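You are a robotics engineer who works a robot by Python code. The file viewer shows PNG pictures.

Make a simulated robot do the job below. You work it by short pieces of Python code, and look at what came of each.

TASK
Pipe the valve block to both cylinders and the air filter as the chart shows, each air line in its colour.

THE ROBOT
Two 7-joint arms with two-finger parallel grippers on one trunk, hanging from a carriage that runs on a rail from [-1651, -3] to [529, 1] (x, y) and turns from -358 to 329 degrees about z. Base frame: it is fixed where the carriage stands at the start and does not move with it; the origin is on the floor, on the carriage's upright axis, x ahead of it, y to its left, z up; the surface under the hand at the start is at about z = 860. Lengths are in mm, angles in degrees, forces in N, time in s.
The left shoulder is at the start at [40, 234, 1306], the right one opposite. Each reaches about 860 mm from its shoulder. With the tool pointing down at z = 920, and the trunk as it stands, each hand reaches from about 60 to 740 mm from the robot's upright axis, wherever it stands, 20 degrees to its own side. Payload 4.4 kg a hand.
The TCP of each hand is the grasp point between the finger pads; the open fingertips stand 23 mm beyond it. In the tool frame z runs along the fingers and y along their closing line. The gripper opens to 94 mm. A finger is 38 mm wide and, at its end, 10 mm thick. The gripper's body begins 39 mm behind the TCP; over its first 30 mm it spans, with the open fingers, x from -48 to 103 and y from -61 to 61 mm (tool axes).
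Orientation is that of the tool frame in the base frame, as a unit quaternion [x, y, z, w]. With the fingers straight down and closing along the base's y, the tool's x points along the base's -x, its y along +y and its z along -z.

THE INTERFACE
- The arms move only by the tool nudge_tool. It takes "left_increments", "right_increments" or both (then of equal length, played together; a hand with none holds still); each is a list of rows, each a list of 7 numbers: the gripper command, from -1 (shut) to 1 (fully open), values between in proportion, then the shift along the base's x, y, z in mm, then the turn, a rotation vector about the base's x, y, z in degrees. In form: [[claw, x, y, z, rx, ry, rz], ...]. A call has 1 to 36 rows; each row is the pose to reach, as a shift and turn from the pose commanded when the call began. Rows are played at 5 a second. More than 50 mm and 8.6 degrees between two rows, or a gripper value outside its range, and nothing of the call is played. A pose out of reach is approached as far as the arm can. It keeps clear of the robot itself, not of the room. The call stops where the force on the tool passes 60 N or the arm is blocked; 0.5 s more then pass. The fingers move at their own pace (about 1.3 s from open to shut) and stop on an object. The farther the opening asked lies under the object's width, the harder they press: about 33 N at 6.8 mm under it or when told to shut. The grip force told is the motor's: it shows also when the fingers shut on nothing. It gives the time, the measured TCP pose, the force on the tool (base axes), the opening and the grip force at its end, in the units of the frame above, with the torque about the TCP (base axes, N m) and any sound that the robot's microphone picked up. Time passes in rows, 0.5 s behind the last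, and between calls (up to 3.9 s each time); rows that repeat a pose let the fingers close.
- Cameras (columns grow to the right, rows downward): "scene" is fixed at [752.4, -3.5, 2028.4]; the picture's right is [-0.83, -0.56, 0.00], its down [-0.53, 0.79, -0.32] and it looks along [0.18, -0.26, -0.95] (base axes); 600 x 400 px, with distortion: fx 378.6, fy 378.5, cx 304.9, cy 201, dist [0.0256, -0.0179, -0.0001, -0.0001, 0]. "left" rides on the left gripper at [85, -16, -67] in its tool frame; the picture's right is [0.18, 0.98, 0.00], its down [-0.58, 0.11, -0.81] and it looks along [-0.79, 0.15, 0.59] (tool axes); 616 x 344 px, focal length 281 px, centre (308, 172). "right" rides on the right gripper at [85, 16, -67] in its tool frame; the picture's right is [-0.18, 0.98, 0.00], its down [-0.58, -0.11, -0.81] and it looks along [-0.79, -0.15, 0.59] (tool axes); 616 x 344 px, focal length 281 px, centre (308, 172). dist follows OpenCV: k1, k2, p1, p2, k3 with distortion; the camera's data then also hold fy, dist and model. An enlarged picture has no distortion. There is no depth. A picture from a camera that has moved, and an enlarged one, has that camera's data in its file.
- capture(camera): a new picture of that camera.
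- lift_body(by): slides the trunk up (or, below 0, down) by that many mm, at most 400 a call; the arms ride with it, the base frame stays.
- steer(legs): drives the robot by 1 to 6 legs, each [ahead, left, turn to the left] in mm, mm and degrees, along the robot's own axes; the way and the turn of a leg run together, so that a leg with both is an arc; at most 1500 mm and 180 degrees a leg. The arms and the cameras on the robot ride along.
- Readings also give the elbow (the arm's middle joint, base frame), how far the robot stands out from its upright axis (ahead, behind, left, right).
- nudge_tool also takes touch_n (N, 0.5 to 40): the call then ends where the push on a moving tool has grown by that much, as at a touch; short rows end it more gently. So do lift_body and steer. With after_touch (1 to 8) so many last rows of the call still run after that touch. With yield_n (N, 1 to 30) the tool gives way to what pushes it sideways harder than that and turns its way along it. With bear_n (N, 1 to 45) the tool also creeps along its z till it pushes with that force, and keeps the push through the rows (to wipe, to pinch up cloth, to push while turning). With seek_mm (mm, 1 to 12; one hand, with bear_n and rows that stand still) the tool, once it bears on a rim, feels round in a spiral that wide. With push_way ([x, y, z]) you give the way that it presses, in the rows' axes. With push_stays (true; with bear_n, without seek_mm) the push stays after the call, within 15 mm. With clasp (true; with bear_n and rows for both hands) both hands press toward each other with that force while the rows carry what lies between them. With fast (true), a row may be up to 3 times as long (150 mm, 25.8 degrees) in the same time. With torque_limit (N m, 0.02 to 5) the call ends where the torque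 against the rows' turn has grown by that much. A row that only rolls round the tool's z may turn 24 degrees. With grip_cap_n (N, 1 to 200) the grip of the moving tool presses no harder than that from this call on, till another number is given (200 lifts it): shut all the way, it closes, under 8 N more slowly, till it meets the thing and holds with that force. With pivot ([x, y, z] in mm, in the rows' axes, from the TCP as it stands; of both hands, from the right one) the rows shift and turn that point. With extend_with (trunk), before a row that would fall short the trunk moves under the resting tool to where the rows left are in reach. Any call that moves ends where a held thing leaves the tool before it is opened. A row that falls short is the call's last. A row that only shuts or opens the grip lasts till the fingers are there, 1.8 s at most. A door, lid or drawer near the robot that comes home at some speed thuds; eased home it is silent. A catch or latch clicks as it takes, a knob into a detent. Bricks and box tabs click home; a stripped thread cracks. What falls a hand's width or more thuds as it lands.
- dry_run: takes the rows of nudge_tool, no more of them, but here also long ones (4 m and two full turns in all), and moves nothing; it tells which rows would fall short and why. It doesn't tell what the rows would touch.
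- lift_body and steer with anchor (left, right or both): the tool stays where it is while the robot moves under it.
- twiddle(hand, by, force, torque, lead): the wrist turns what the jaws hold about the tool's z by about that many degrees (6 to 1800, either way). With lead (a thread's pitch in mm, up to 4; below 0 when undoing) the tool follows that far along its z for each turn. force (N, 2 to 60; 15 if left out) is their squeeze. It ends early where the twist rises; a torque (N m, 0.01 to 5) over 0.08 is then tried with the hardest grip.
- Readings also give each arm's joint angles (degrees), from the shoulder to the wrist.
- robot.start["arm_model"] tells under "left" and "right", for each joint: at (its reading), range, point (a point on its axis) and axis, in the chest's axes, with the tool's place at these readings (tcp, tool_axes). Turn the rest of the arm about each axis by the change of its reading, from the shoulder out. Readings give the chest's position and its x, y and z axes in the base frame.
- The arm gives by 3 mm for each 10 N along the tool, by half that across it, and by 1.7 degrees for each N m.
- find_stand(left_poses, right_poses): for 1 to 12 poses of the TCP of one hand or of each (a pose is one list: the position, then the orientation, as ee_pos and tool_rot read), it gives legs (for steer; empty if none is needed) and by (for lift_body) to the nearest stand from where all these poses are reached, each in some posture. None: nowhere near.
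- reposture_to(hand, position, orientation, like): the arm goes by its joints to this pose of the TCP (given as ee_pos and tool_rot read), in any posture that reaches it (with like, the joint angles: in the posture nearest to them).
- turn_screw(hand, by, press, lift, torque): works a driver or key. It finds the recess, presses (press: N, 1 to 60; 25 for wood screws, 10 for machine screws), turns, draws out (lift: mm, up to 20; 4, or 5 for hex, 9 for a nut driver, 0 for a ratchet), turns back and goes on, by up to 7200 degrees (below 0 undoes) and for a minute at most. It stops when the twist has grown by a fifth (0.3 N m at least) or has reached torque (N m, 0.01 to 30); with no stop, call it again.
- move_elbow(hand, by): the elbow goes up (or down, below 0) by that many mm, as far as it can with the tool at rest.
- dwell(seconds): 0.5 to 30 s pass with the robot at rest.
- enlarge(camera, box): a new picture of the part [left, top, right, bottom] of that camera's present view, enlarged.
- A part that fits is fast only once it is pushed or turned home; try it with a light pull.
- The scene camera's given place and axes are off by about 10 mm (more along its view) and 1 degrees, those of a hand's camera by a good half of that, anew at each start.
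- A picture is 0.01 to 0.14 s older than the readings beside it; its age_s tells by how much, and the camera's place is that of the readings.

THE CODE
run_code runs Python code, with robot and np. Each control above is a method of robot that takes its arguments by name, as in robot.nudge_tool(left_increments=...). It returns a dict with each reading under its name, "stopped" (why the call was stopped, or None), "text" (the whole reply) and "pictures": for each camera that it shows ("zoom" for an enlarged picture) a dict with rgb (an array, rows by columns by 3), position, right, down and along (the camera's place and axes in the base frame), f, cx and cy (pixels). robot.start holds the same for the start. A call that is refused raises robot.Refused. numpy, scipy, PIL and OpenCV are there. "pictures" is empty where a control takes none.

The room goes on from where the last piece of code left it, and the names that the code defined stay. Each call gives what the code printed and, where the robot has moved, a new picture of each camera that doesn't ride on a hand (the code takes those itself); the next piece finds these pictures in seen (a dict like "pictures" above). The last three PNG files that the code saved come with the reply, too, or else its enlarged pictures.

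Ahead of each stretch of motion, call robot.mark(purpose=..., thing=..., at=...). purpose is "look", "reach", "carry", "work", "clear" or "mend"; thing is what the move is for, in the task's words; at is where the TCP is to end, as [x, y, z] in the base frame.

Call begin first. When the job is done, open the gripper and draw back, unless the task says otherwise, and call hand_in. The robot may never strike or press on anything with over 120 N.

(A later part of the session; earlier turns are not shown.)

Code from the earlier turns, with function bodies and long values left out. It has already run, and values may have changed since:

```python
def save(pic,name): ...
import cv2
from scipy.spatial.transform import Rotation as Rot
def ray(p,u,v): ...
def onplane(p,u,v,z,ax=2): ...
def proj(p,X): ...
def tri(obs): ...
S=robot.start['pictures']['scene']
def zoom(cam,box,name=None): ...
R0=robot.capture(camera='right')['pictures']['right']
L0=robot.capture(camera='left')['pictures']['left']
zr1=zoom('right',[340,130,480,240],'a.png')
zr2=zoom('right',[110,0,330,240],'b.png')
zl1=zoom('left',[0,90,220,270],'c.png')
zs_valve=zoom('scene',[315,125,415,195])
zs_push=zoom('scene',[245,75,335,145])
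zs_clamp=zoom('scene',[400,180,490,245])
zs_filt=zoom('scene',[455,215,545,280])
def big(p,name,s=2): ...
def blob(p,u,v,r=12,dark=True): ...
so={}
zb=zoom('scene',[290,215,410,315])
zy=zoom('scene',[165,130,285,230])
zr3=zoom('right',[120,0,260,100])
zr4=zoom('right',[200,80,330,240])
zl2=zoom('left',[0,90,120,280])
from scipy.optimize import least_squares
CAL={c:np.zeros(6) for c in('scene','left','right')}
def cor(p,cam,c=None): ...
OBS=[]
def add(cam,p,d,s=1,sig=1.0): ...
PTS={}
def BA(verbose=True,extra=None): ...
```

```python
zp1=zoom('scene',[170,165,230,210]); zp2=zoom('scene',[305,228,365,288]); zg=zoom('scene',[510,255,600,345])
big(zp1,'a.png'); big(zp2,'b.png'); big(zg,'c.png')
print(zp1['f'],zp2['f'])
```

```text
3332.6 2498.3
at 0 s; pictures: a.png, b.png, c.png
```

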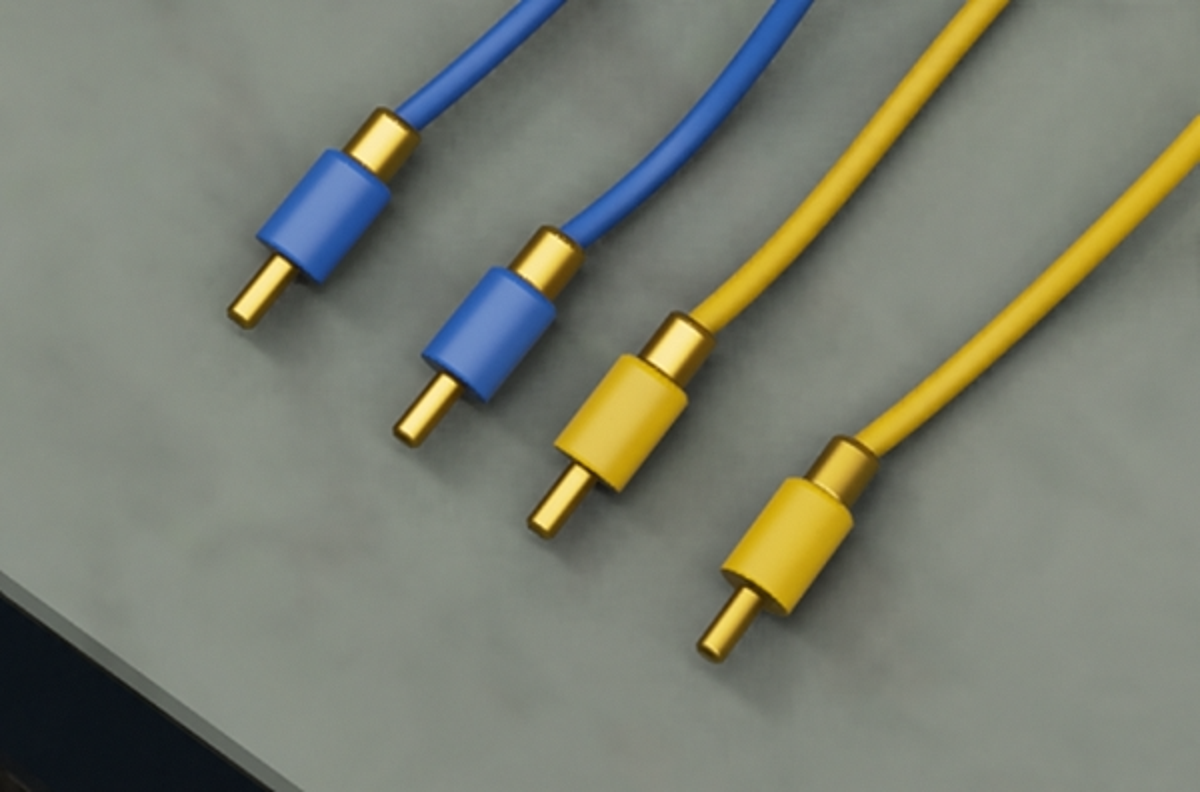

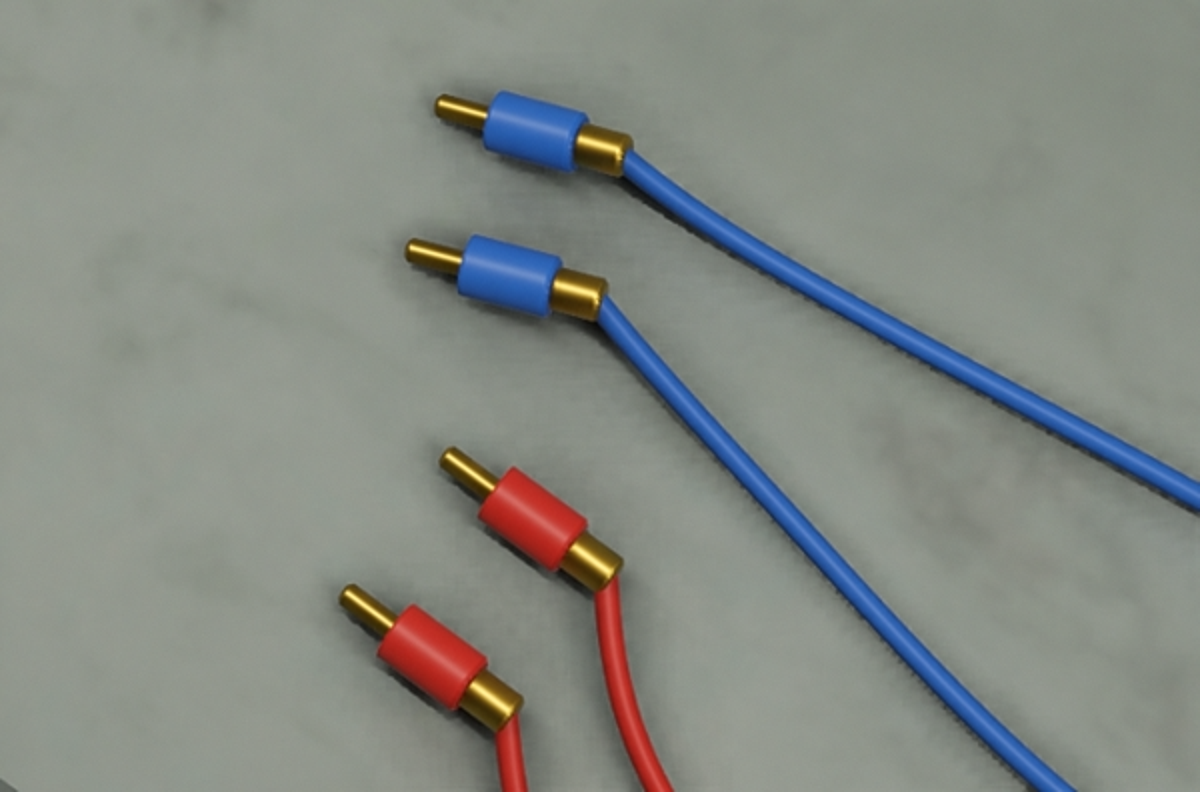

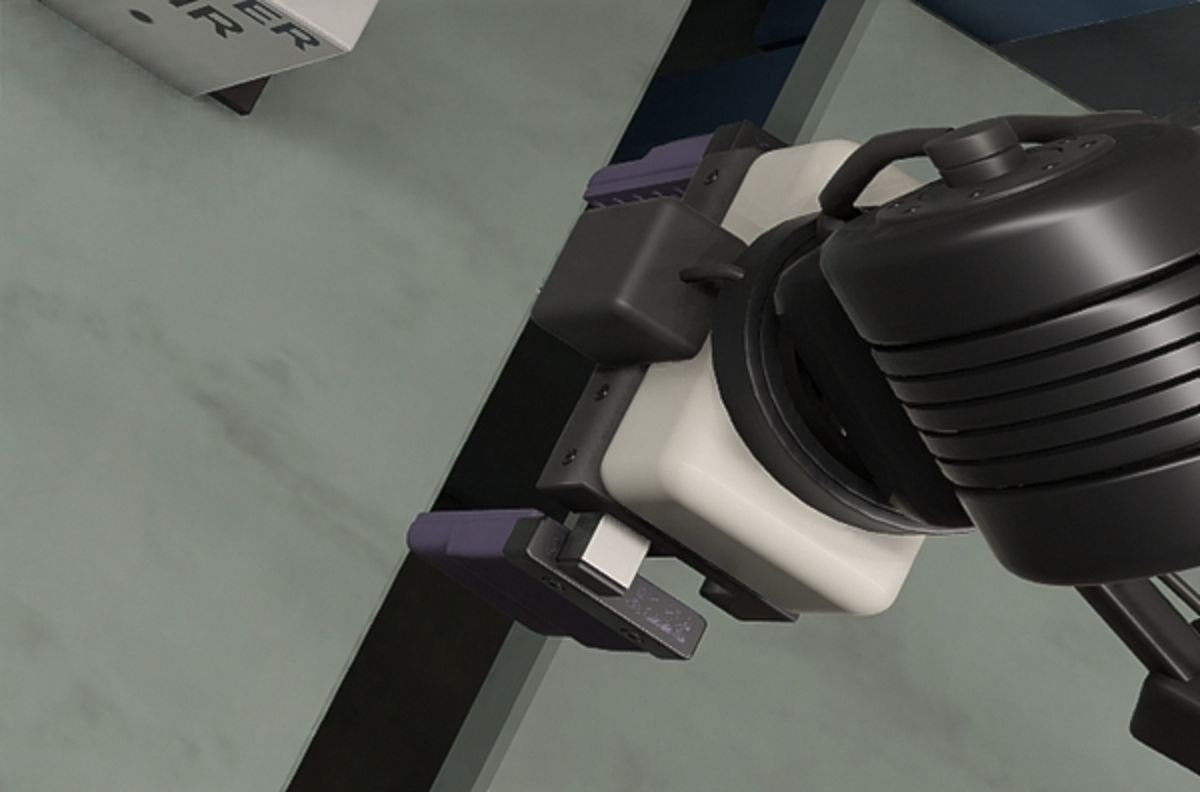

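```python
def toolT(r,h): return np.array(r[h+'_ee_pos'],float),Rot.from_quat(r[h+'_tool_rot']).as_matrix()
tp,tR=toolT(robot.start,'right')
zgc=cor(zg,'scene')
def tl(p,u,v,ax,val,T,s=1):
    o,d=ray(p,(u+.5)/s-.5,(v+.5)/s-.5); o=T[1].T@(o-T[0]); d=T[1].T@d; return o+d*(val-o[ax])/d[ax]
T=(tp,tR)
for nm,uv,ax,val in [('fingertip front',(412,520),2,23),('fingertip front other',(588,200),2,23),('rail front bottom corner',(537,485),2,-39),('box bottom front corner',(532,315),0,-48),('box top front corner',(622,305),0,-48),('box other top',(675,200),0,-48),('box other bottom',(580,212),0,-48),('box back bottom',(600,365),0,-24),('box back top',(690,357),0,-24),('white corner bottom',(605,480),0,-27),('white top',(668,478),0,-27)]:
    print(nm,tl(zgc,*uv,ax,val,T,2))
# fingers in the hand camera
tpl,tRl=toolT(robot.start,'left'); Lc=cor(L0,'left')
for nm,uv,val in [('Lfinger tip rear',(194,69),-47),('L tip front',(206,133),-47),('L root rear',(153,183),-47),('R tip rear',(435,109),47),('R tip front',(397,160),47),('R root rear',(474,212),47)]:
    print(nm,tl(Lc,*uv,1,val,(tpl,tRl)))
TZ=865
for z,l in((zp1,[(238,320),(287,258),(360,175),(403,119),(260,237),(318,282)]),(zp1,[(707,655),(755,592),(823,502),(863,445),(722,570),(788,614)]),(zp2,[(436,104),(487,117),(580,141),(630,156),(500,91),(484,150)]),(zp2,[(445,452),(497,492),(572,547),(615,580),(514,467),(480,515)])):
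    P=[onplane(cor(z,'scene'),u/2-.25,v/2-.25,TZ+8) for u,v in l]
    print(P[0],P[3],[round(np.linalg.norm(P[i]-P[i+1]),1) for i in range(3)],np.linalg.norm(P[4]-P[5]))
```

```text
fingertip front [-19.5  53.6  23. ]
fingertip front other [-17.1 -44.5  23. ]
rail front bottom corner [-25.8  49.7 -39. ]
box bottom front corner [-48.   19.1 -49.9]
box top front corner [-48.   19.7 -85.5]
box other top [-48.   -8.6 -85.5]
box other bottom [-48.  -10.1 -47.7]
box back bottom [-24.   15.1 -36.1]
box back top [-24.   15.4 -70.9]
white corner bottom [-27.   50.2 -68.1]
white top [-27.   50.5 -91.5]
Lfinger tip rear [ 18.4 -47.   20.5]
L tip front [-17.  -47.   22.9]
L root rear [ 15.1 -47.  -25.8]
R tip rear [16.8 47.  21.5]
R tip front [-18.4  47.   22.5]
R root rear [ 16.6  47.  -25.5]
[1334.2 -116.4  873. ] [1335.3 -164.7  873. ] [np.float64(14.6), np.float64(20.5), np.float64(13.2)] 14.696137191925482
[1221.4 -116.3  873. ] [1223.8 -164.1  873. ] [np.float64(14.4), np.float64(20.7), np.float64(12.9)] 15.289867522882439
[ 854.  -240.3  873. ] [ 809.5 -256.3  873. ] [np.float64(12.4), np.float64(22.6), np.float64(12.3)] 14.757864033630739
[ 805.9 -173.6  873. ] [ 757.4 -171.9  873. ] [np.float64(15.0), np.float64(21.2), np.float64(12.3)] 13.667828485178553
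at 0 s; pictures: none, as the robot has not moved
```

```python
Sc=cor(S,'scene'); Rc=cor(R0,'right')
def sp(u,v,val,ax=2): return onplane(Sc,u/2.5-.3,v/2.5-.3,val,ax)
print('chart leg',sp(865,297,TZ)); print('table corners',sp(637,151,TZ),sp(367,459,TZ),sp(1395,608,TZ))
yl=sp(865,297,TZ)[1]
print('chart',[sp(u,v,yl,1) for u,v in[(848,3),(1368,288),(1198,430),(826,212)]])
for y in(-660,-700,-740,-780,-820):
    print(y,'wall line',sp(1400,445,y,1),sp(700,42,y,1),onplane(Rc,0,205,y,1),onplane(Rc,85,247,y,1),'sign',sp(1500,255,y,1))
hs={'bS':[(473,430),(505,400),(535,370),(549,363),(553,372),(540,400),(518,428),(497,446)],
'yS':[(514,458),(545,420),(580,388),(598,380),(609,388),(603,412),(570,450),(537,477)],
'yL':[(648,510),(680,495),(720,465),(760,433),(800,418),(818,425),(819,445),(795,472),(750,494),(710,510),(672,529)],
'bL':[(843,599),(880,625),(940,655),(990,685),(1018,715),(1020,740),(1000,751),(960,743),(920,715),(880,672),(838,626)],
'r':[(838,680),(845,720),(880,762),(940,797),(1000,822),(1050,860),(1080,905),(1080,935),(1055,945),(1010,930),(950,888),(900,845),(850,785),(828,745),(820,706)]}
for k,l in hs.items():
    P=np.array([sp(u,v,TZ+3) for u,v in l]); print(k,round(np.linalg.norm(np.diff(P,axis=0),axis=1).sum()),P[0],P[-1],P.min(0),P.max(0))
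print(robot.find_stand(left_poses=[[1335,-145,885,0.7071,-0.7071,0,0]]))
```

```text
chart leg [1023.3 -630.6  865. ]
table corners [1427.6 -639.1  865. ] [1425.3  -55.   865. ] [ 246.7 -643.5  865. ]
chart [array([1098.4, -630.6, 1327.2]), array([ 576.8, -630.6, 1326.4]), array([ 579. , -630.6, 1006.6]), array([1098.7, -630.6, 1000.2])]
-660 wall line [ 424.9 -660.  1126.1] [1307.4 -660.  1127.4] [ 445.8 -660.  1113. ] [ 548.2 -660.  1114.2] sign [ 521.6 -660.  1388.6]
-700 wall line [ 404.9 -700.  1070.7] [1341.2 -700.  1072.1] [ 466.6 -700.  1096.8] [ 581.1 -700.  1098.1] sign [ 507.5 -700.  1349.3]
-740 wall line [ 385.  -740.  1015.4] [1375.1 -740.  1016.9] [ 487.4 -740.  1080.6] [ 614.  -740.  1082.1] sign [ 493.5 -740.  1310. ]
-780 wall line [ 365. -780.  960.] [1408.9 -780.   961.6] [ 508.1 -780.  1064.4] [ 646.9 -780.  1066. ] sign [ 479.4 -780.  1270.6]
-820 wall line [ 345.1 -820.   904.7] [1442.8 -820.   906.3] [ 528.9 -820.  1048.2] [ 679.8 -820.  1049.9] sign [ 465.4 -820.  1231.3]
bS 278 [1337.3 -165.5  868. ] [1297.  -166.4  868. ] [1290.7 -299.1  868. ] [1337.3 -165.5  868. ]
yS 333 [1268.  -166.2  868. ] [1226.7 -163.1  868. ] [1213.1 -317.5  868. ] [1268.8 -163.1  868. ]
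yL 517 [1081.5 -210.4  868. ] [1041.  -207.8  868. ] [ 951.7 -433.9  868. ] [1081.5 -207.8  868. ]
bL 558 [ 811.5 -258.   868. ] [ 797.6 -226.1  868. ] [ 544.3 -272.5  868. ] [ 811.5 -193.2  868. ]
r 835 [ 760.8 -171.1  868. ] [ 761.3 -132.7  868. ] [ 382.  -171.1  868. ] [761.3 -49.8 868. ]
{'stopped': None, 'text': 'legs: [[526.0, 0.8, 0.0], [0.0, 0.0, -90.0]]\nby: -200.0', 'legs': [[526.0, 0.8, 0.0], [0.0, 0.0, -90.0]], 'by': -200.0, 'pictures': {}}
at 0 s; pictures: scene
```

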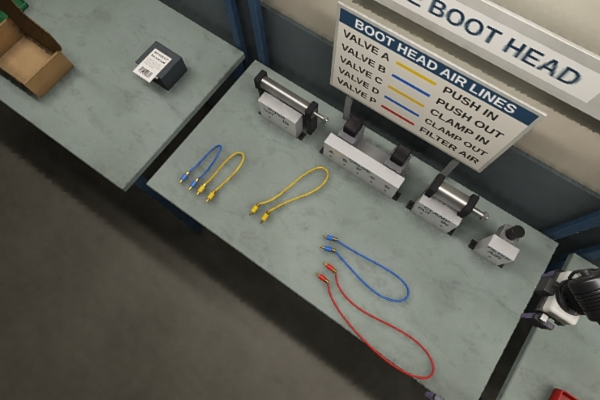

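```python
AM=robot.start['arm_model']
def fk(h,q):
    m=AM[h]; R=np.eye(3); t=np.zeros(3); pts=[]
    for i in range(7):
        a=np.array(m['axis'][i]); a/=np.linalg.norm(a); p=np.array(m['point'][i])
        pts.append(R@p+t)
        Ri=Rot.from_rotvec(a*np.radians(q[i]-m['at'][i])).as_matrix()
        t=t+R@(p-Ri@p); R=R@Ri
    return R@np.array(m['tcp'])+t, R@np.array(m['tool_axes']).T, np.array(pts)
def Rz(a): return Rot.from_euler('z',a,degrees=True).as_matrix()
def toolR(yaw,tilt):
    # yaw: heading of the pin (tool -x); tilt: fingers lean toward the pin
    return Rz(yaw)@Rot.from_euler('y',-tilt,degrees=True).as_matrix()@np.diag([-1,1,-1.])
def ik(h,P,R,q0,stand,w=0.02):
    cx,hd,cz=stand; Pc=Rz(-hd)@(np.array(P)-[cx,0,cz]); Rc_=Rz(-hd)@R
    rg=np.array(AM[h]['range'])
    def f(q):
        p,r,_=fk(h,q); return np.r_[p-Pc,5*np.degrees(Rot.from_matrix(r@Rc_.T).as_rotvec()),w*(q-q0)]
    s=least_squares(f,np.clip(q0,rg[:,0]+1.1,rg[:,1]-1.1),bounds=(rg[:,0]+1,rg[:,1]-1))
    return s.x,np.linalg.norm(s.fun[:6]),Rz(hd)@fk(h,s.x)[2][3]+[cx,0,cz]
print(toolR(0,10)[:,2],toolR(-90,10)[:,2])
# right elbow swivel
q=np.array(AM['right']['at']); P0,R0_,_=fk('right',q); rg=np.array(AM['right']['range'])
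for z in(-50,0,50,100,150,200,250,300):
    s=least_squares(lambda q_:np.r_[fk('right',q_)[0]-P0,5*np.degrees(Rot.from_matrix(fk('right',q_)[1]@R0_.T).as_rotvec()),.1*(fk('right',q_)[2][3][2]-z)],np.clip(q,rg[:,0]+.1,rg[:,1]-.1),bounds=(rg[:,0],rg[:,1])); q=s.x
    e=fk('right',q)[2][3]; print(z,q,e,np.hypot(*e[:2]).round())
qL=np.array(AM['left']['at'])
for cz in(1306,1206):
  print('chest',cz)
  for nm,P,yaw in[('bS',(1335,-150,890),90),('yS',(1222,-150,890),90),('yL',(1040,-195,890),90),('bL',(820,-252,890),20),('r',(772,-135,890),0),('PO',(1228,-445,920),-90),('A',(979,-445,920),-90),('D',(773,-445,920),-90),('CI',(574,-445,920),-90),('F',(410,-445,920),-90)]:
    q,e,el=ik('left',P,toolR(yaw,10),np.array([60,50,-60,80,60,-60,60.]),(526,-90,cz)); print(nm,q,round(e,1),el)
```

```text
[ 0.2  0.  -1. ] [ 0.  -0.2 -1. ]
-50 [  57.2   73.6  -45.   134.    92.9 -105.7   57.2] [ 158.6 -587.4  -50. ] 608.0
0 [ 86.8  77.6 -78.6 133.9  95.3 -96.5  56.6] [ 150.2 -593.6   -0. ] 612.0
50 [ 123.    76.4 -118.8  133.9   97.7  -87.4   55.5] [ 144.6 -591.8   50. ] 609.0
100 [ 144.8   70.8 -144.7  133.9  100.5  -78.3   54.1] [ 141.7 -582.   100. ] 599.0
150 [ 146.6   69.7 -147.   133.9  100.9  -77.    53.9] [ 142.2 -579.6  107.4] 597.0
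200 [ 146.6   69.5 -147.   133.9  101.   -76.9   53.9] [ 143.  -579.1  108.5] 596.0
250 [ 146.5   69.2 -147.   133.8  101.1  -76.8   54. ] [ 143.8 -578.5  109.5] 596.0
300 [ 146.5   69.  -147.   133.8  101.2  -76.7   54.1] [ 144.6 -577.9  110.6] 596.0
chest 1306
bS [ 28.8  89.8 -90.5  57.5 124.1 -48.4 134.4] 0.0 [1134.7  -55.5 1277.1]
yS [ 35.7  98.5 -96.1  88.6 100.8 -40.6 164.7] 0.0 [1135.3  -23.  1324. ]
yL [-65.  132.6 -26.9 117.6 163.    4.4 144. ] 14.3 [1045.8 -271.9 1383.3]
bL [  7.3  58.4 -50.  132.8  38.3 -96.3 171. ] 0.0 [1066.8  -87.5 1093.7]
r [ -3.3  55.3 -62.8 143.   16.4 -99.9 163.8] 11.0 [1052.5  -40.5 1069.6]
PO [ 38.   72.  -57.4  58.4  90.4 -58.  -19. ] 0.0 [1108.4 -139.9 1205.5]
A [ 45.2  72.3 -72.9 101.9  65.2 -59.3  34. ] 0.0 [1108.1 -147.5 1212.3]
D [ 48.7  52.1 -76.8 113.1  50.4 -76.6  62.1] 0.0 [1037.3 -235.5 1143.8]
CI [ 52.7  24.5 -82.2 104.9  45.6 -88.3  78.1] 0.0 [ 887.1 -324.1 1095.1]
F [ 55.1   0.1 -85.1  84.2  44.9 -89.3  82.4] 0.0 [ 729.5 -348.7 1093.9]
chest 1206
bS [ 48.  102.2 -94.2  69.5 110.9 -59.8 141.3] 0.0 [1133.    -2.2 1237. ]
yS [ 47.2 110.7 -93.4  98.3  97.7 -54.8 164.8] 0.0 [1121.7   36.9 1274.6]
yL [-47.8 140.4 -39.4 127.4 153.   -0.2 153.6] 0.0 [1014.6 -260.5 1373.4]
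bL [   7.8   57.1  -34.5  143.    50.6 -112.6  171. ] 10.8 [1065.3  -95.3  993.4]
r [   6.7   49.7  -57.2  143.    33.4 -114.   163.1] 95.3 [1028.9  -87.3  947.4]
PO [ 48.2  80.4 -60.9  68.7  90.9 -66.5 -14.1] 0.0 [1125.1 -116.6 1157.8]
A [ 52.   78.  -67.6 110.2  72.1 -70.2  33.3] 0.0 [1120.7 -130.9 1150.1]
D [ 57.4  55.3 -72.7 121.7  60.5 -86.4  63.7] 0.0 [1051.2 -245.3 1085.7]
CI [ 62.3  25.4 -79.4 113.3  56.3 -96.6  82.6] 0.0 [ 893.3 -354.  1047.9]
F [ 64.5   0.6 -82.3  92.6  54.5 -97.5  87.1] 0.0 [ 733.4 -380.1 1048.3]
at 0 s; pictures: none, as the robot has not moved
```

```python
q0=np.array(AM['right']['at']); rg=np.array(AM['right']['range'])
def cost(q):
    p,R,pts=fk('right',q); e=pts[3]; w=pts[5]; cam=p+R@[85,16,-67]
    h=lambda x:max(x,0)
    return np.r_[h(np.hypot(*e[:2])-490),h(np.hypot(*w[:2])-480),h(np.hypot(*p[:2])-500),h(p[1]+200),h(w[1]+190),h(-130-p[2]),h(-215-e[2]),h(300-np.hypot(*cam[:2])),0.05*(q-q0),0.03*np.degrees(Rot.from_matrix(R@R0_.T).as_rotvec())]
s=least_squares(cost,np.clip(q0,rg[:,0]+6,rg[:,1]-6),bounds=(rg[:,0]+5,rg[:,1]-5)); qt=s.x
p,R,pts=fk('right',qt); print(qt,p,pts[3],pts[5],R, np.degrees(Rot.from_matrix(R@R0_.T).as_rotvec()))
dp=p-P0; rv=np.degrees(Rot.from_matrix(R@R0_.T).as_rotvec())
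r=robot.dry_run(right_increments=[[1,*(dp*k/8),*(rv*k/8)] for k in range(1,9)]); print(r['text'])
```

```text
[  46.6   22.4    0.4  130.8   72.2 -110.    57.6] [ 449.9 -200.     8.3] [ 313.  -377.1 -215.1] [ 369.1 -306.9   99.3] [[-0.8 -0.2  0.5]
 [ 0.2  0.7  0.7]
 [-0.5  0.7 -0.6]] [ 44.4 -33.8   0.3]
every row is in reach
at 0 s; pictures: scene
```

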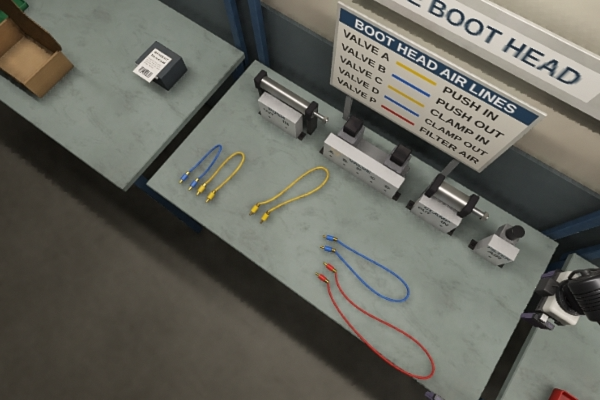

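```python
for P in[(430,-60,1220),(430,-40,1200),(430,-20,1200),(420,0,1200)]:
  for tilt in(0,10):
    R=toolR(100,tilt)
    s=least_squares(lambda q:np.r_[fk('right',q)[0]-np.array(P)+[0,0,1306],5*np.degrees(Rot.from_matrix(fk('right',q)[1]@R.T).as_rotvec()),.05*(fk('right',q)[2][3][2]+90)],np.array([60,30,-50,115,85,-110,-20.]),bounds=(rg[:,0]+1,rg[:,1]-1))
    e=fk('right',s.x)[2][3]; print(P,tilt,s.x,e,np.hypot(*e[:2]).round())
```

```text
(430, -60, 1220) 0 [  78.7   23.3  -63.7  114.4   89.1 -114.   -11.5] [ 390.9 -356.6  -56. ] 529.0
(430, -60, 1220) 10 [  72.3   24.4  -55.8  115.7   88.6 -110.9  -13.6] [ 380.4 -365.5  -90. ] 528.0
(430, -40, 1200) 0 [  76.    20.3  -64.3  113.2   85.5 -114.   -11. ] [ 393.6 -337.7  -74.1] 519.0
(430, -40, 1200) 10 [  72.8   23.2  -60.4  114.8   86.6 -107.   -13. ] [ 383.6 -356.9  -90. ] 524.0
(430, -20, 1200) 0 [  76.3   17.3  -64.9  111.3   84.7 -114.   -10. ] [ 398.7 -318.5  -73.7] 510.0
(430, -20, 1200) 10 [  73.2   20.2  -61.1  113.1   85.7 -107.   -11.9] [ 389.8 -337.9  -90. ] 516.0
(420, 0, 1200) 0 [  76.5   14.4  -65.6  111.    84.6 -114.    -7.4] [ 402.6 -299.6  -73.7] 502.0
(420, 0, 1200) 10 [  73.5   17.4  -62.   113.    85.1 -107.    -9.2] [ 394.6 -319.8  -90. ] 508.0
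at 0 s; pictures: none, as the robot has not moved
```

```python
LAST=robot.start
def pose(h='left'): return toolT(LAST,h)
def ypr(R):
    f=-R[:,0]; yaw=np.degrees(np.arctan2(R[1,1],R[0,1]))-90; yaw=(yaw+180)%360-180
    tilt=np.degrees(np.arcsin(f[2])); roll=np.degrees(np.arcsin(R[2,1])); return yaw,tilt,roll
def show(r):
    global LAST
    LAST=r
    p,R=pose(); print('t',r['t'],'stopped',r['stopped'],'| L',p,np.round(ypr(R),2).tolist(),'F',r['left_ft_force'],'T',r['left_wrist_torque'],'gap',r['left_finger_gap'],'grip',r['left_gripper_force'],'q',r['left_joint angles'],'el',r['left_elbow'])
    known={'t','stopped','text','pictures','trunk travel left (down, up)','robot x, y, heading','stands out','chest position','chest axes'}
    ex={k:v for k,v in r.items() if k not in known and not k.startswith(('left_','right_'))}
    if ex: print(ex)
    lines=[l for l in r['text'].split('\n') if l.split(':')[0] not in r]
    if lines: print('TEXT',lines)
    return r
from scipy.interpolate import PchipInterpolator
def claw(g): return float(np.clip(g/94*2-1,-1,1))
def mkrows(way,h='left',vmax=42,wmax=7.5,n=None,g0=None,start=None,ease=True):
    """way: list of (P, yaw, tilt, gap); yaw is continuous with the present yaw"""
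    p0,R0=start or pose(h); y0,t0,r0=ypr(R0)
    g0=way[0][3] if g0 is None else g0
    W=np.array([[*p0,y0,t0,g0,r0]]+[[*w[0],w[1],w[2],w[3],0] for w in way],float)
    d=np.maximum(np.linalg.norm(np.diff(W[:,:3],axis=0),axis=1)/vmax,np.linalg.norm(np.diff(W[:,3:5],axis=0),axis=1)/wmax); d=np.maximum(d,1e-3)
    s=np.r_[0,np.cumsum(d)]; f=PchipInterpolator(s,W); ss=np.linspace(0,s[-1],600); X=f(ss)
    dd=np.maximum(np.linalg.norm(np.diff(X[:,:3],axis=0),axis=1)/vmax,np.linalg.norm(np.diff(X[:,3:5],axis=0),axis=1)/wmax)+1e-9
    c=np.r_[0,np.cumsum(dd)]; L=c[-1]
    if n is None: n=int(np.ceil(L))+(2 if ease and L>1.5 else 0)
    n=max(n,1); v=np.ones(n)
    if ease and n>=4: v[0]=.45; v[-1]=.3; v[-2]=.7
    u=np.cumsum(v)/v.sum()*L
    rows=[]
    for x in f(np.interp(u,c,ss)):
        R=toolR(x[3],x[4])@Rot.from_euler('x',-x[6],degrees=True).as_matrix()
        rows.append([claw(x[5]),*(x[:3]-p0),*np.degrees(Rot.from_matrix(R@R0.T).as_rotvec())])
    return [[float(a) for a in r] for r in rows]
rr=mkrows([((430,-30,1200),100,8,94)],'right'); rl=mkrows([((330,330,1186),25,0,94)],'left',n=len(rr))
print(len(rr)); d=robot.dry_run(left_increments=rl,right_increments=rr); print(d['text'])
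if 'every row' in d['text']:
    robot.mark(purpose='reach',thing='short blue air line',at=[330,330,1186])
    r=show(robot.nudge_tool(left_increments=rl,right_increments=rr)); print(r['text'])
```

```text
16
every row is in reach
t 3.7 stopped None | L [ 331.2  329.8 1185.3] [24.96, 0.09, -0.14] F [0.0, -0.3, 1.0] T [-0.04, 0.0, 0.05] gap 93.8 grip 0.1 q [80.2, 78.4, -71.1, 138.9, 95.8, -97.6, 85.6] el [142.5, 593.7, 1300.3]
{"left joints allow a turn about the tool's z of": [250.0, -80.0], "right joints allow a turn about the tool's z of": [180.0, -160.0]}
t: 3.7
left_ee_pos: [331.2, 329.8, 1185.3]
left_tool_rot: [-0.216, 0.976, -0.001, 0.001]
left_ft_force: [0.0, -0.3, 1.0]
left_wrist_torque: [-0.04, 0.0, 0.05]
left_finger_gap: 93.8
left_gripper_force: 0.1
left_joint angles: [80.2, 78.4, -71.1, 138.9, 95.8, -97.6, 85.6]
left_elbow: [142.5, 593.7, 1300.3]
right_ee_pos: [430.6, -28.7, 1201.3]
right_tool_rot: [0.765, -0.64, -0.054, -0.043]
right_ft_force: [0.5, 0.5, -0.7]
right_wrist_torque: [0.01, 0.0, 0.01]
right_finger_gap: 93.8
right_gripper_force: 0.0
right_joint angles: [82.6, 24.5, -72.3, 113.5, 91.4, -98.3, -11.9]
right_elbow: [391.8, -362.0, 1271.4]
left joints allow a turn about the tool's z of: [250.0, -80.0]
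right joints allow a turn about the tool's z of: [180.0, -160.0]
trunk travel left (down, up): [-443.0, 327.0]
robot x, y, heading: [-0.2, 1.4, -0.2]
stands out: [495.0, 94.0, 666.0, 433.0]
chest position: [0.1, -0.8, 1308.5]
chest axes: [[1.0, 0.0, 0.0], [0.0, 1.0, 0.0], [0.0, 0.0, 1.0]]
at 4 s; pictures: scene
```

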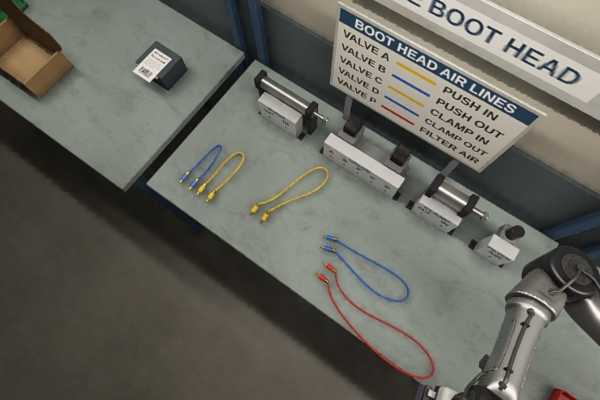

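```python
robot.mark(purpose='reach',thing='short blue air line',at=[856,-331,1185])
r=show(robot.steer(legs=[[526,0,0],[0,0,-90]])); print(r['robot x, y, heading'],r['right_ee_pos'],r['right_elbow'],r['stands out'],r['chest position'])
L1=robot.capture(camera='left')['pictures']['left']; R1=robot.capture(camera='right')['pictures']['right']; T1=r
big(L1,'a.png'); big(R1,'b.png')
```

```text
t 10.4 stopped None | L [ 840.7 -329.3 1186.5] [-64.84, -0.0, 0.0] F [-0.4, -0.6, 0.5] T [0.03, -0.04, -0.01] gap 93.8 grip 0.0 q [80.3, 78.3, -71.0, 138.9, 95.9, -97.7, 85.7] el [1105.7, -144.3, 1302.1]
[512.1, -4.1, -89.9] [481.2, -429.6, 1202.5] [148.4, -391.2, 1274.2] [495.0, 94.0, 666.0, 434.0] [511.1, 1.3, 1309.1]
at 10 s; pictures: scene, a.png, b.png
```

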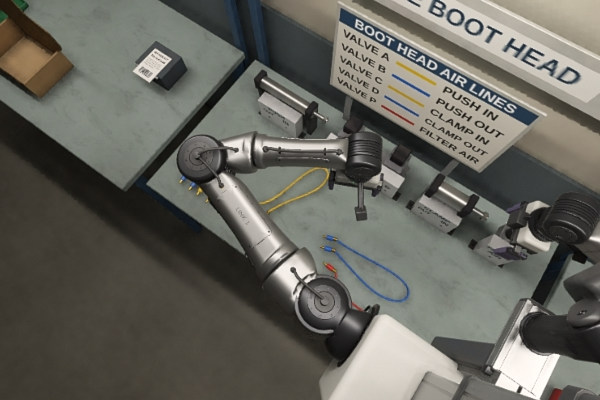

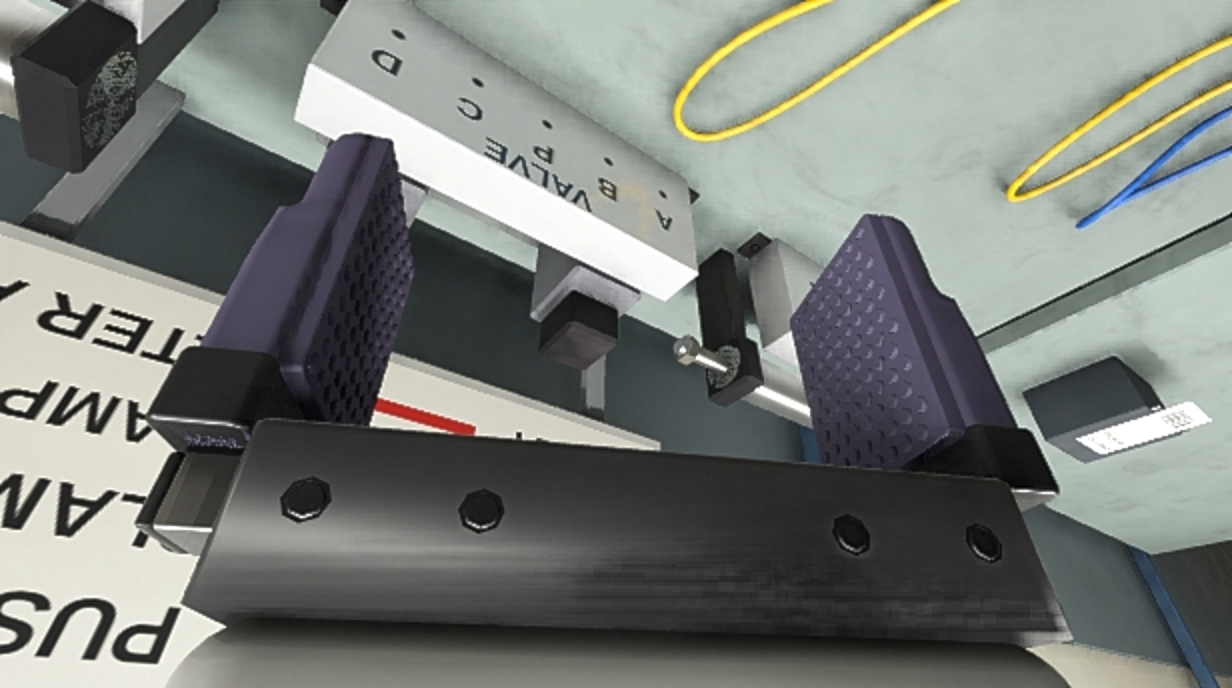

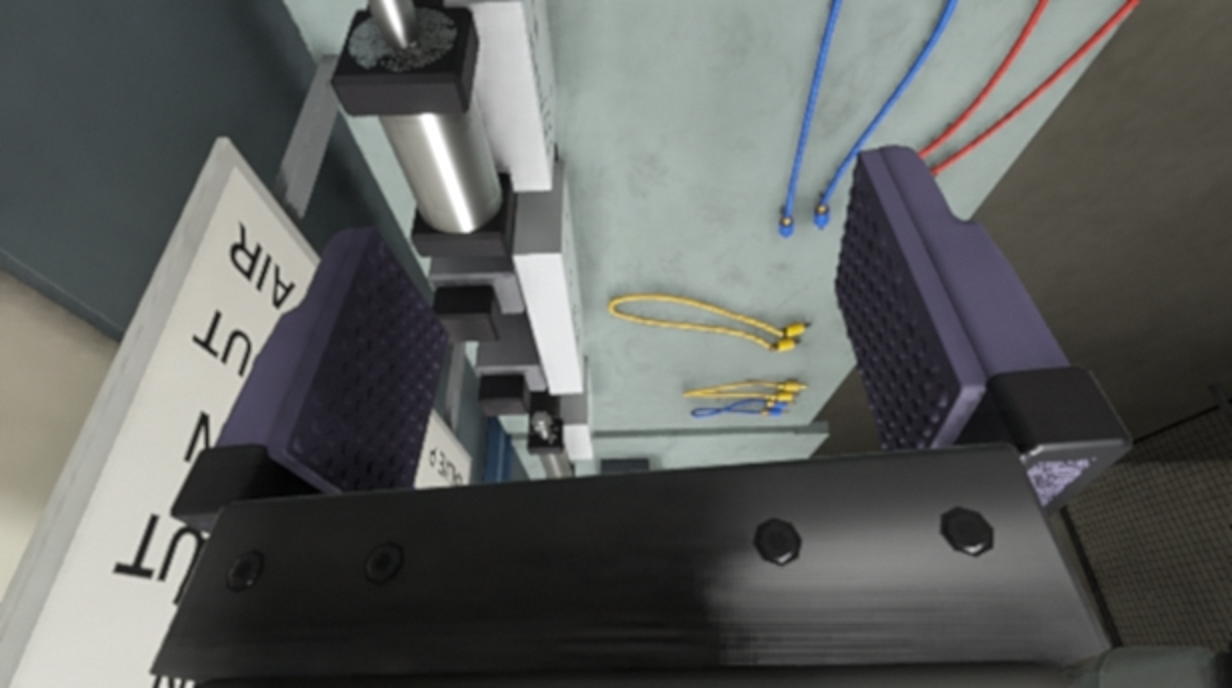

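```python
za=zoom('left',[130,0,400,150]); zb_=zoom('right',[230,70,430,230]); zc=zoom('scene',[320,150,400,225])
big(za,'a.png'); big(zb_,'b.png'); big(zc,'c.png')
```

```text
at 10 s; pictures: a.png, b.png, c.png
```

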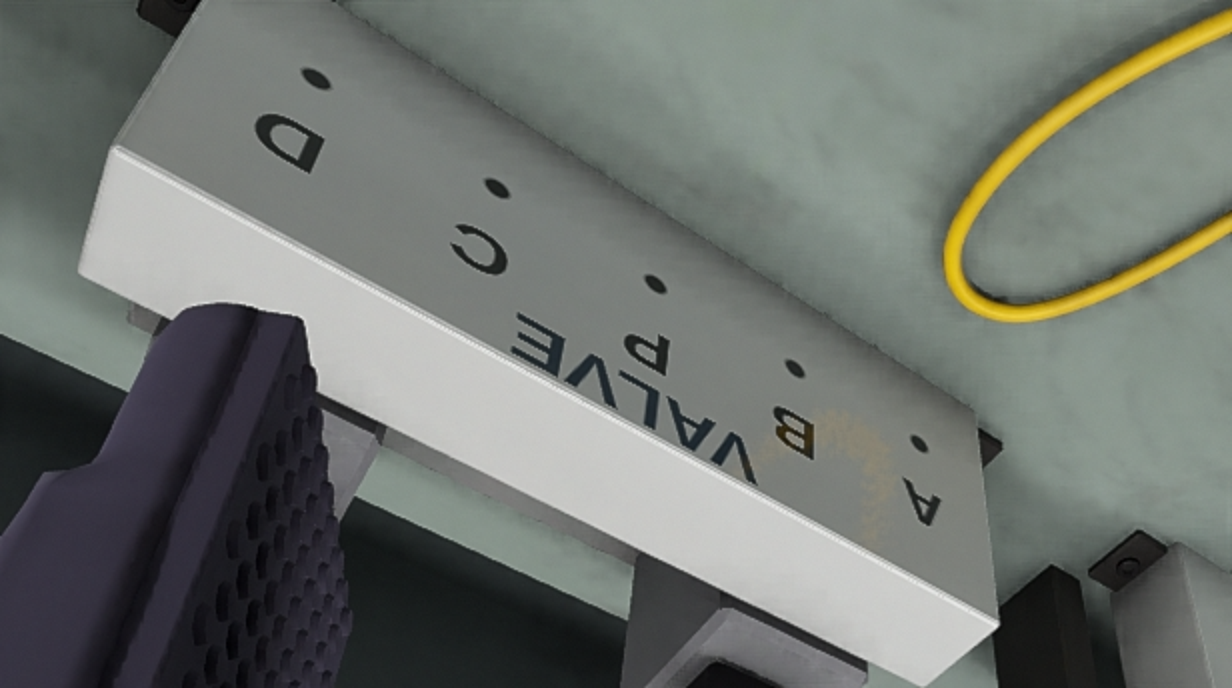

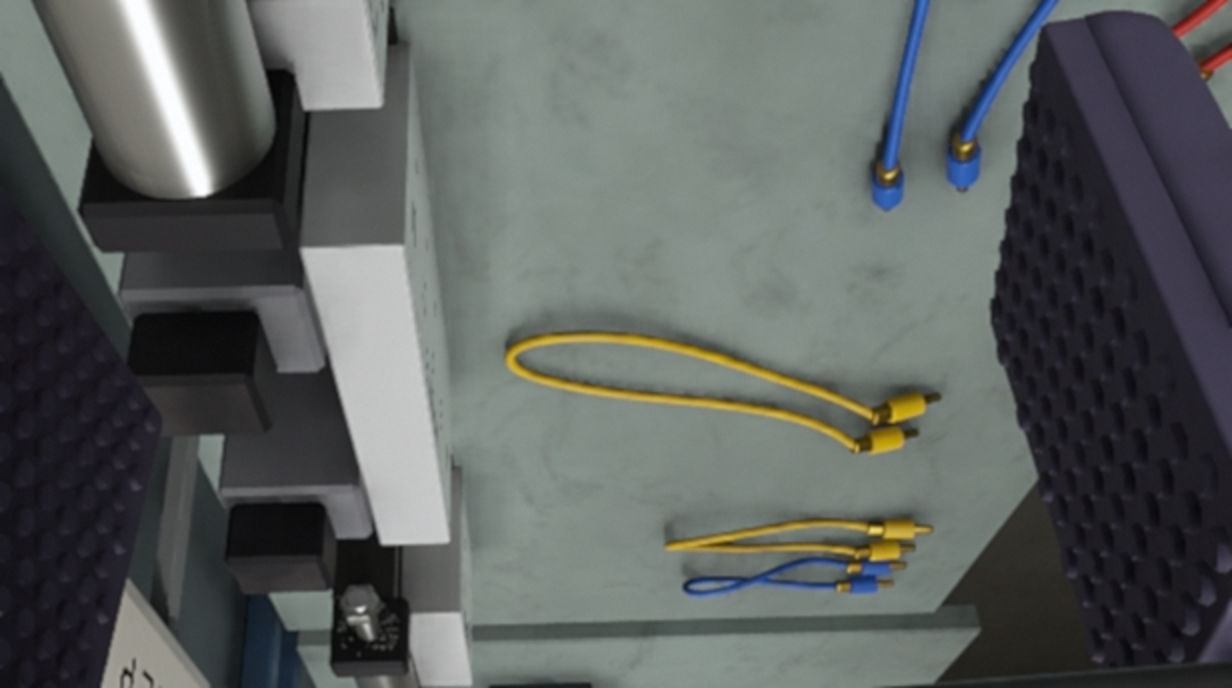

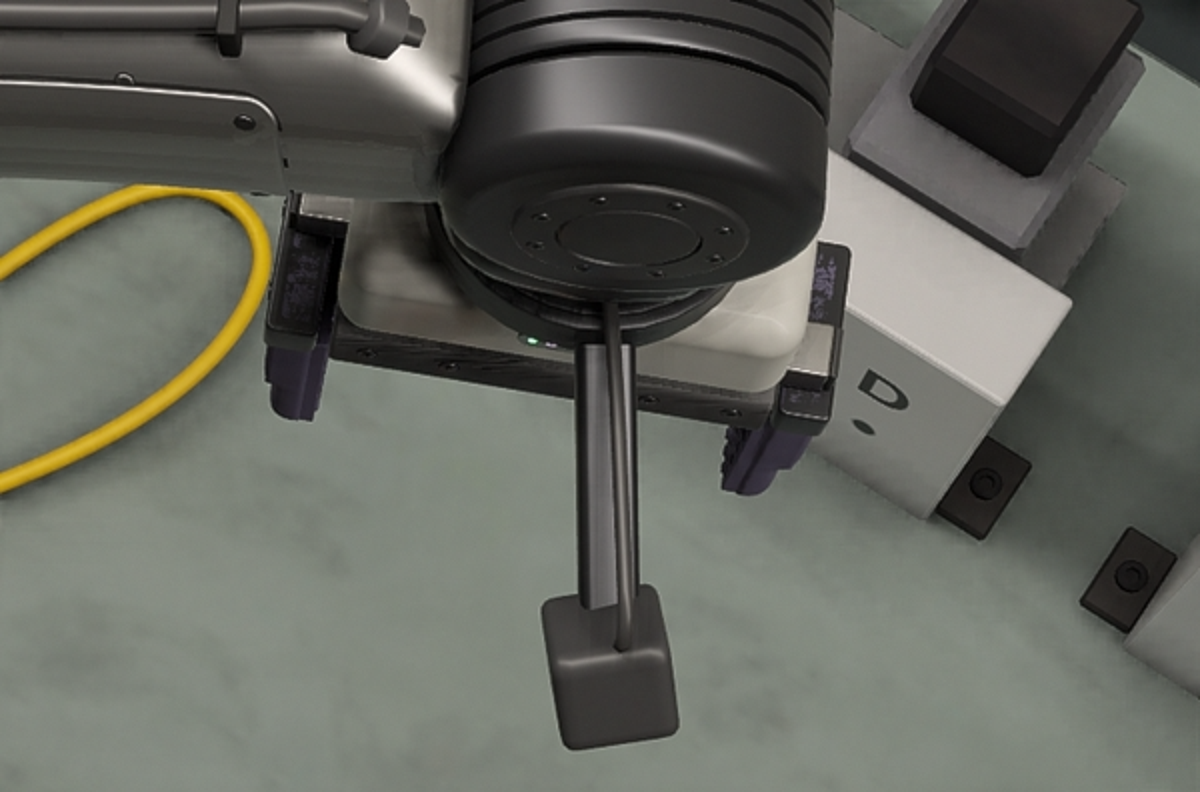

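```python
add('left',za,{k:tuple(2*np.array(blob(za,u/2,v/2,11))+.5) for k,(u,v) in {'D':(316,78),'C':(497,188),'P':(655,284),'B':(795,368),'A':(919,444)}.items()},2,0.5)
add('left',za,{'vFTR':(116,146),'vBTR':(78,272),'vFTL':(1000,624),'vBTL':(922,688),'vFBL':(975,410),'pFBR':(1178,542)},2,1.2)
add('right',zb_,{'cFTL':(383,106),'vFTR':(403,246),'vBTR':(301,248),'vFTL':(449,543),'vBTL':(379,543),'pFTR':(462,613),'pBTR':(410,613),'pFBR':(459,467),'yL2tip':(939,397),'yL1tip':(917,433),'yS2tip':(932,528),'yS1tip':(914,547),'bS2tip':(906,566),'bS1tip':(892,583)},2,1.2)
add('scene',zp1,{'yS2tip':(709,652),'yS1tip':(540,529),'bS2tip':(406,437),'bS1tip':(240,319)},2,2)
zl_s=zoom('left',[110,200,540,330]); zr_s=zoom('right',[90,220,520,330])
big(zl_s,'a.png'); big(zr_s,'b.png')
```

```text
at 10 s; pictures: a.png, b.png
```

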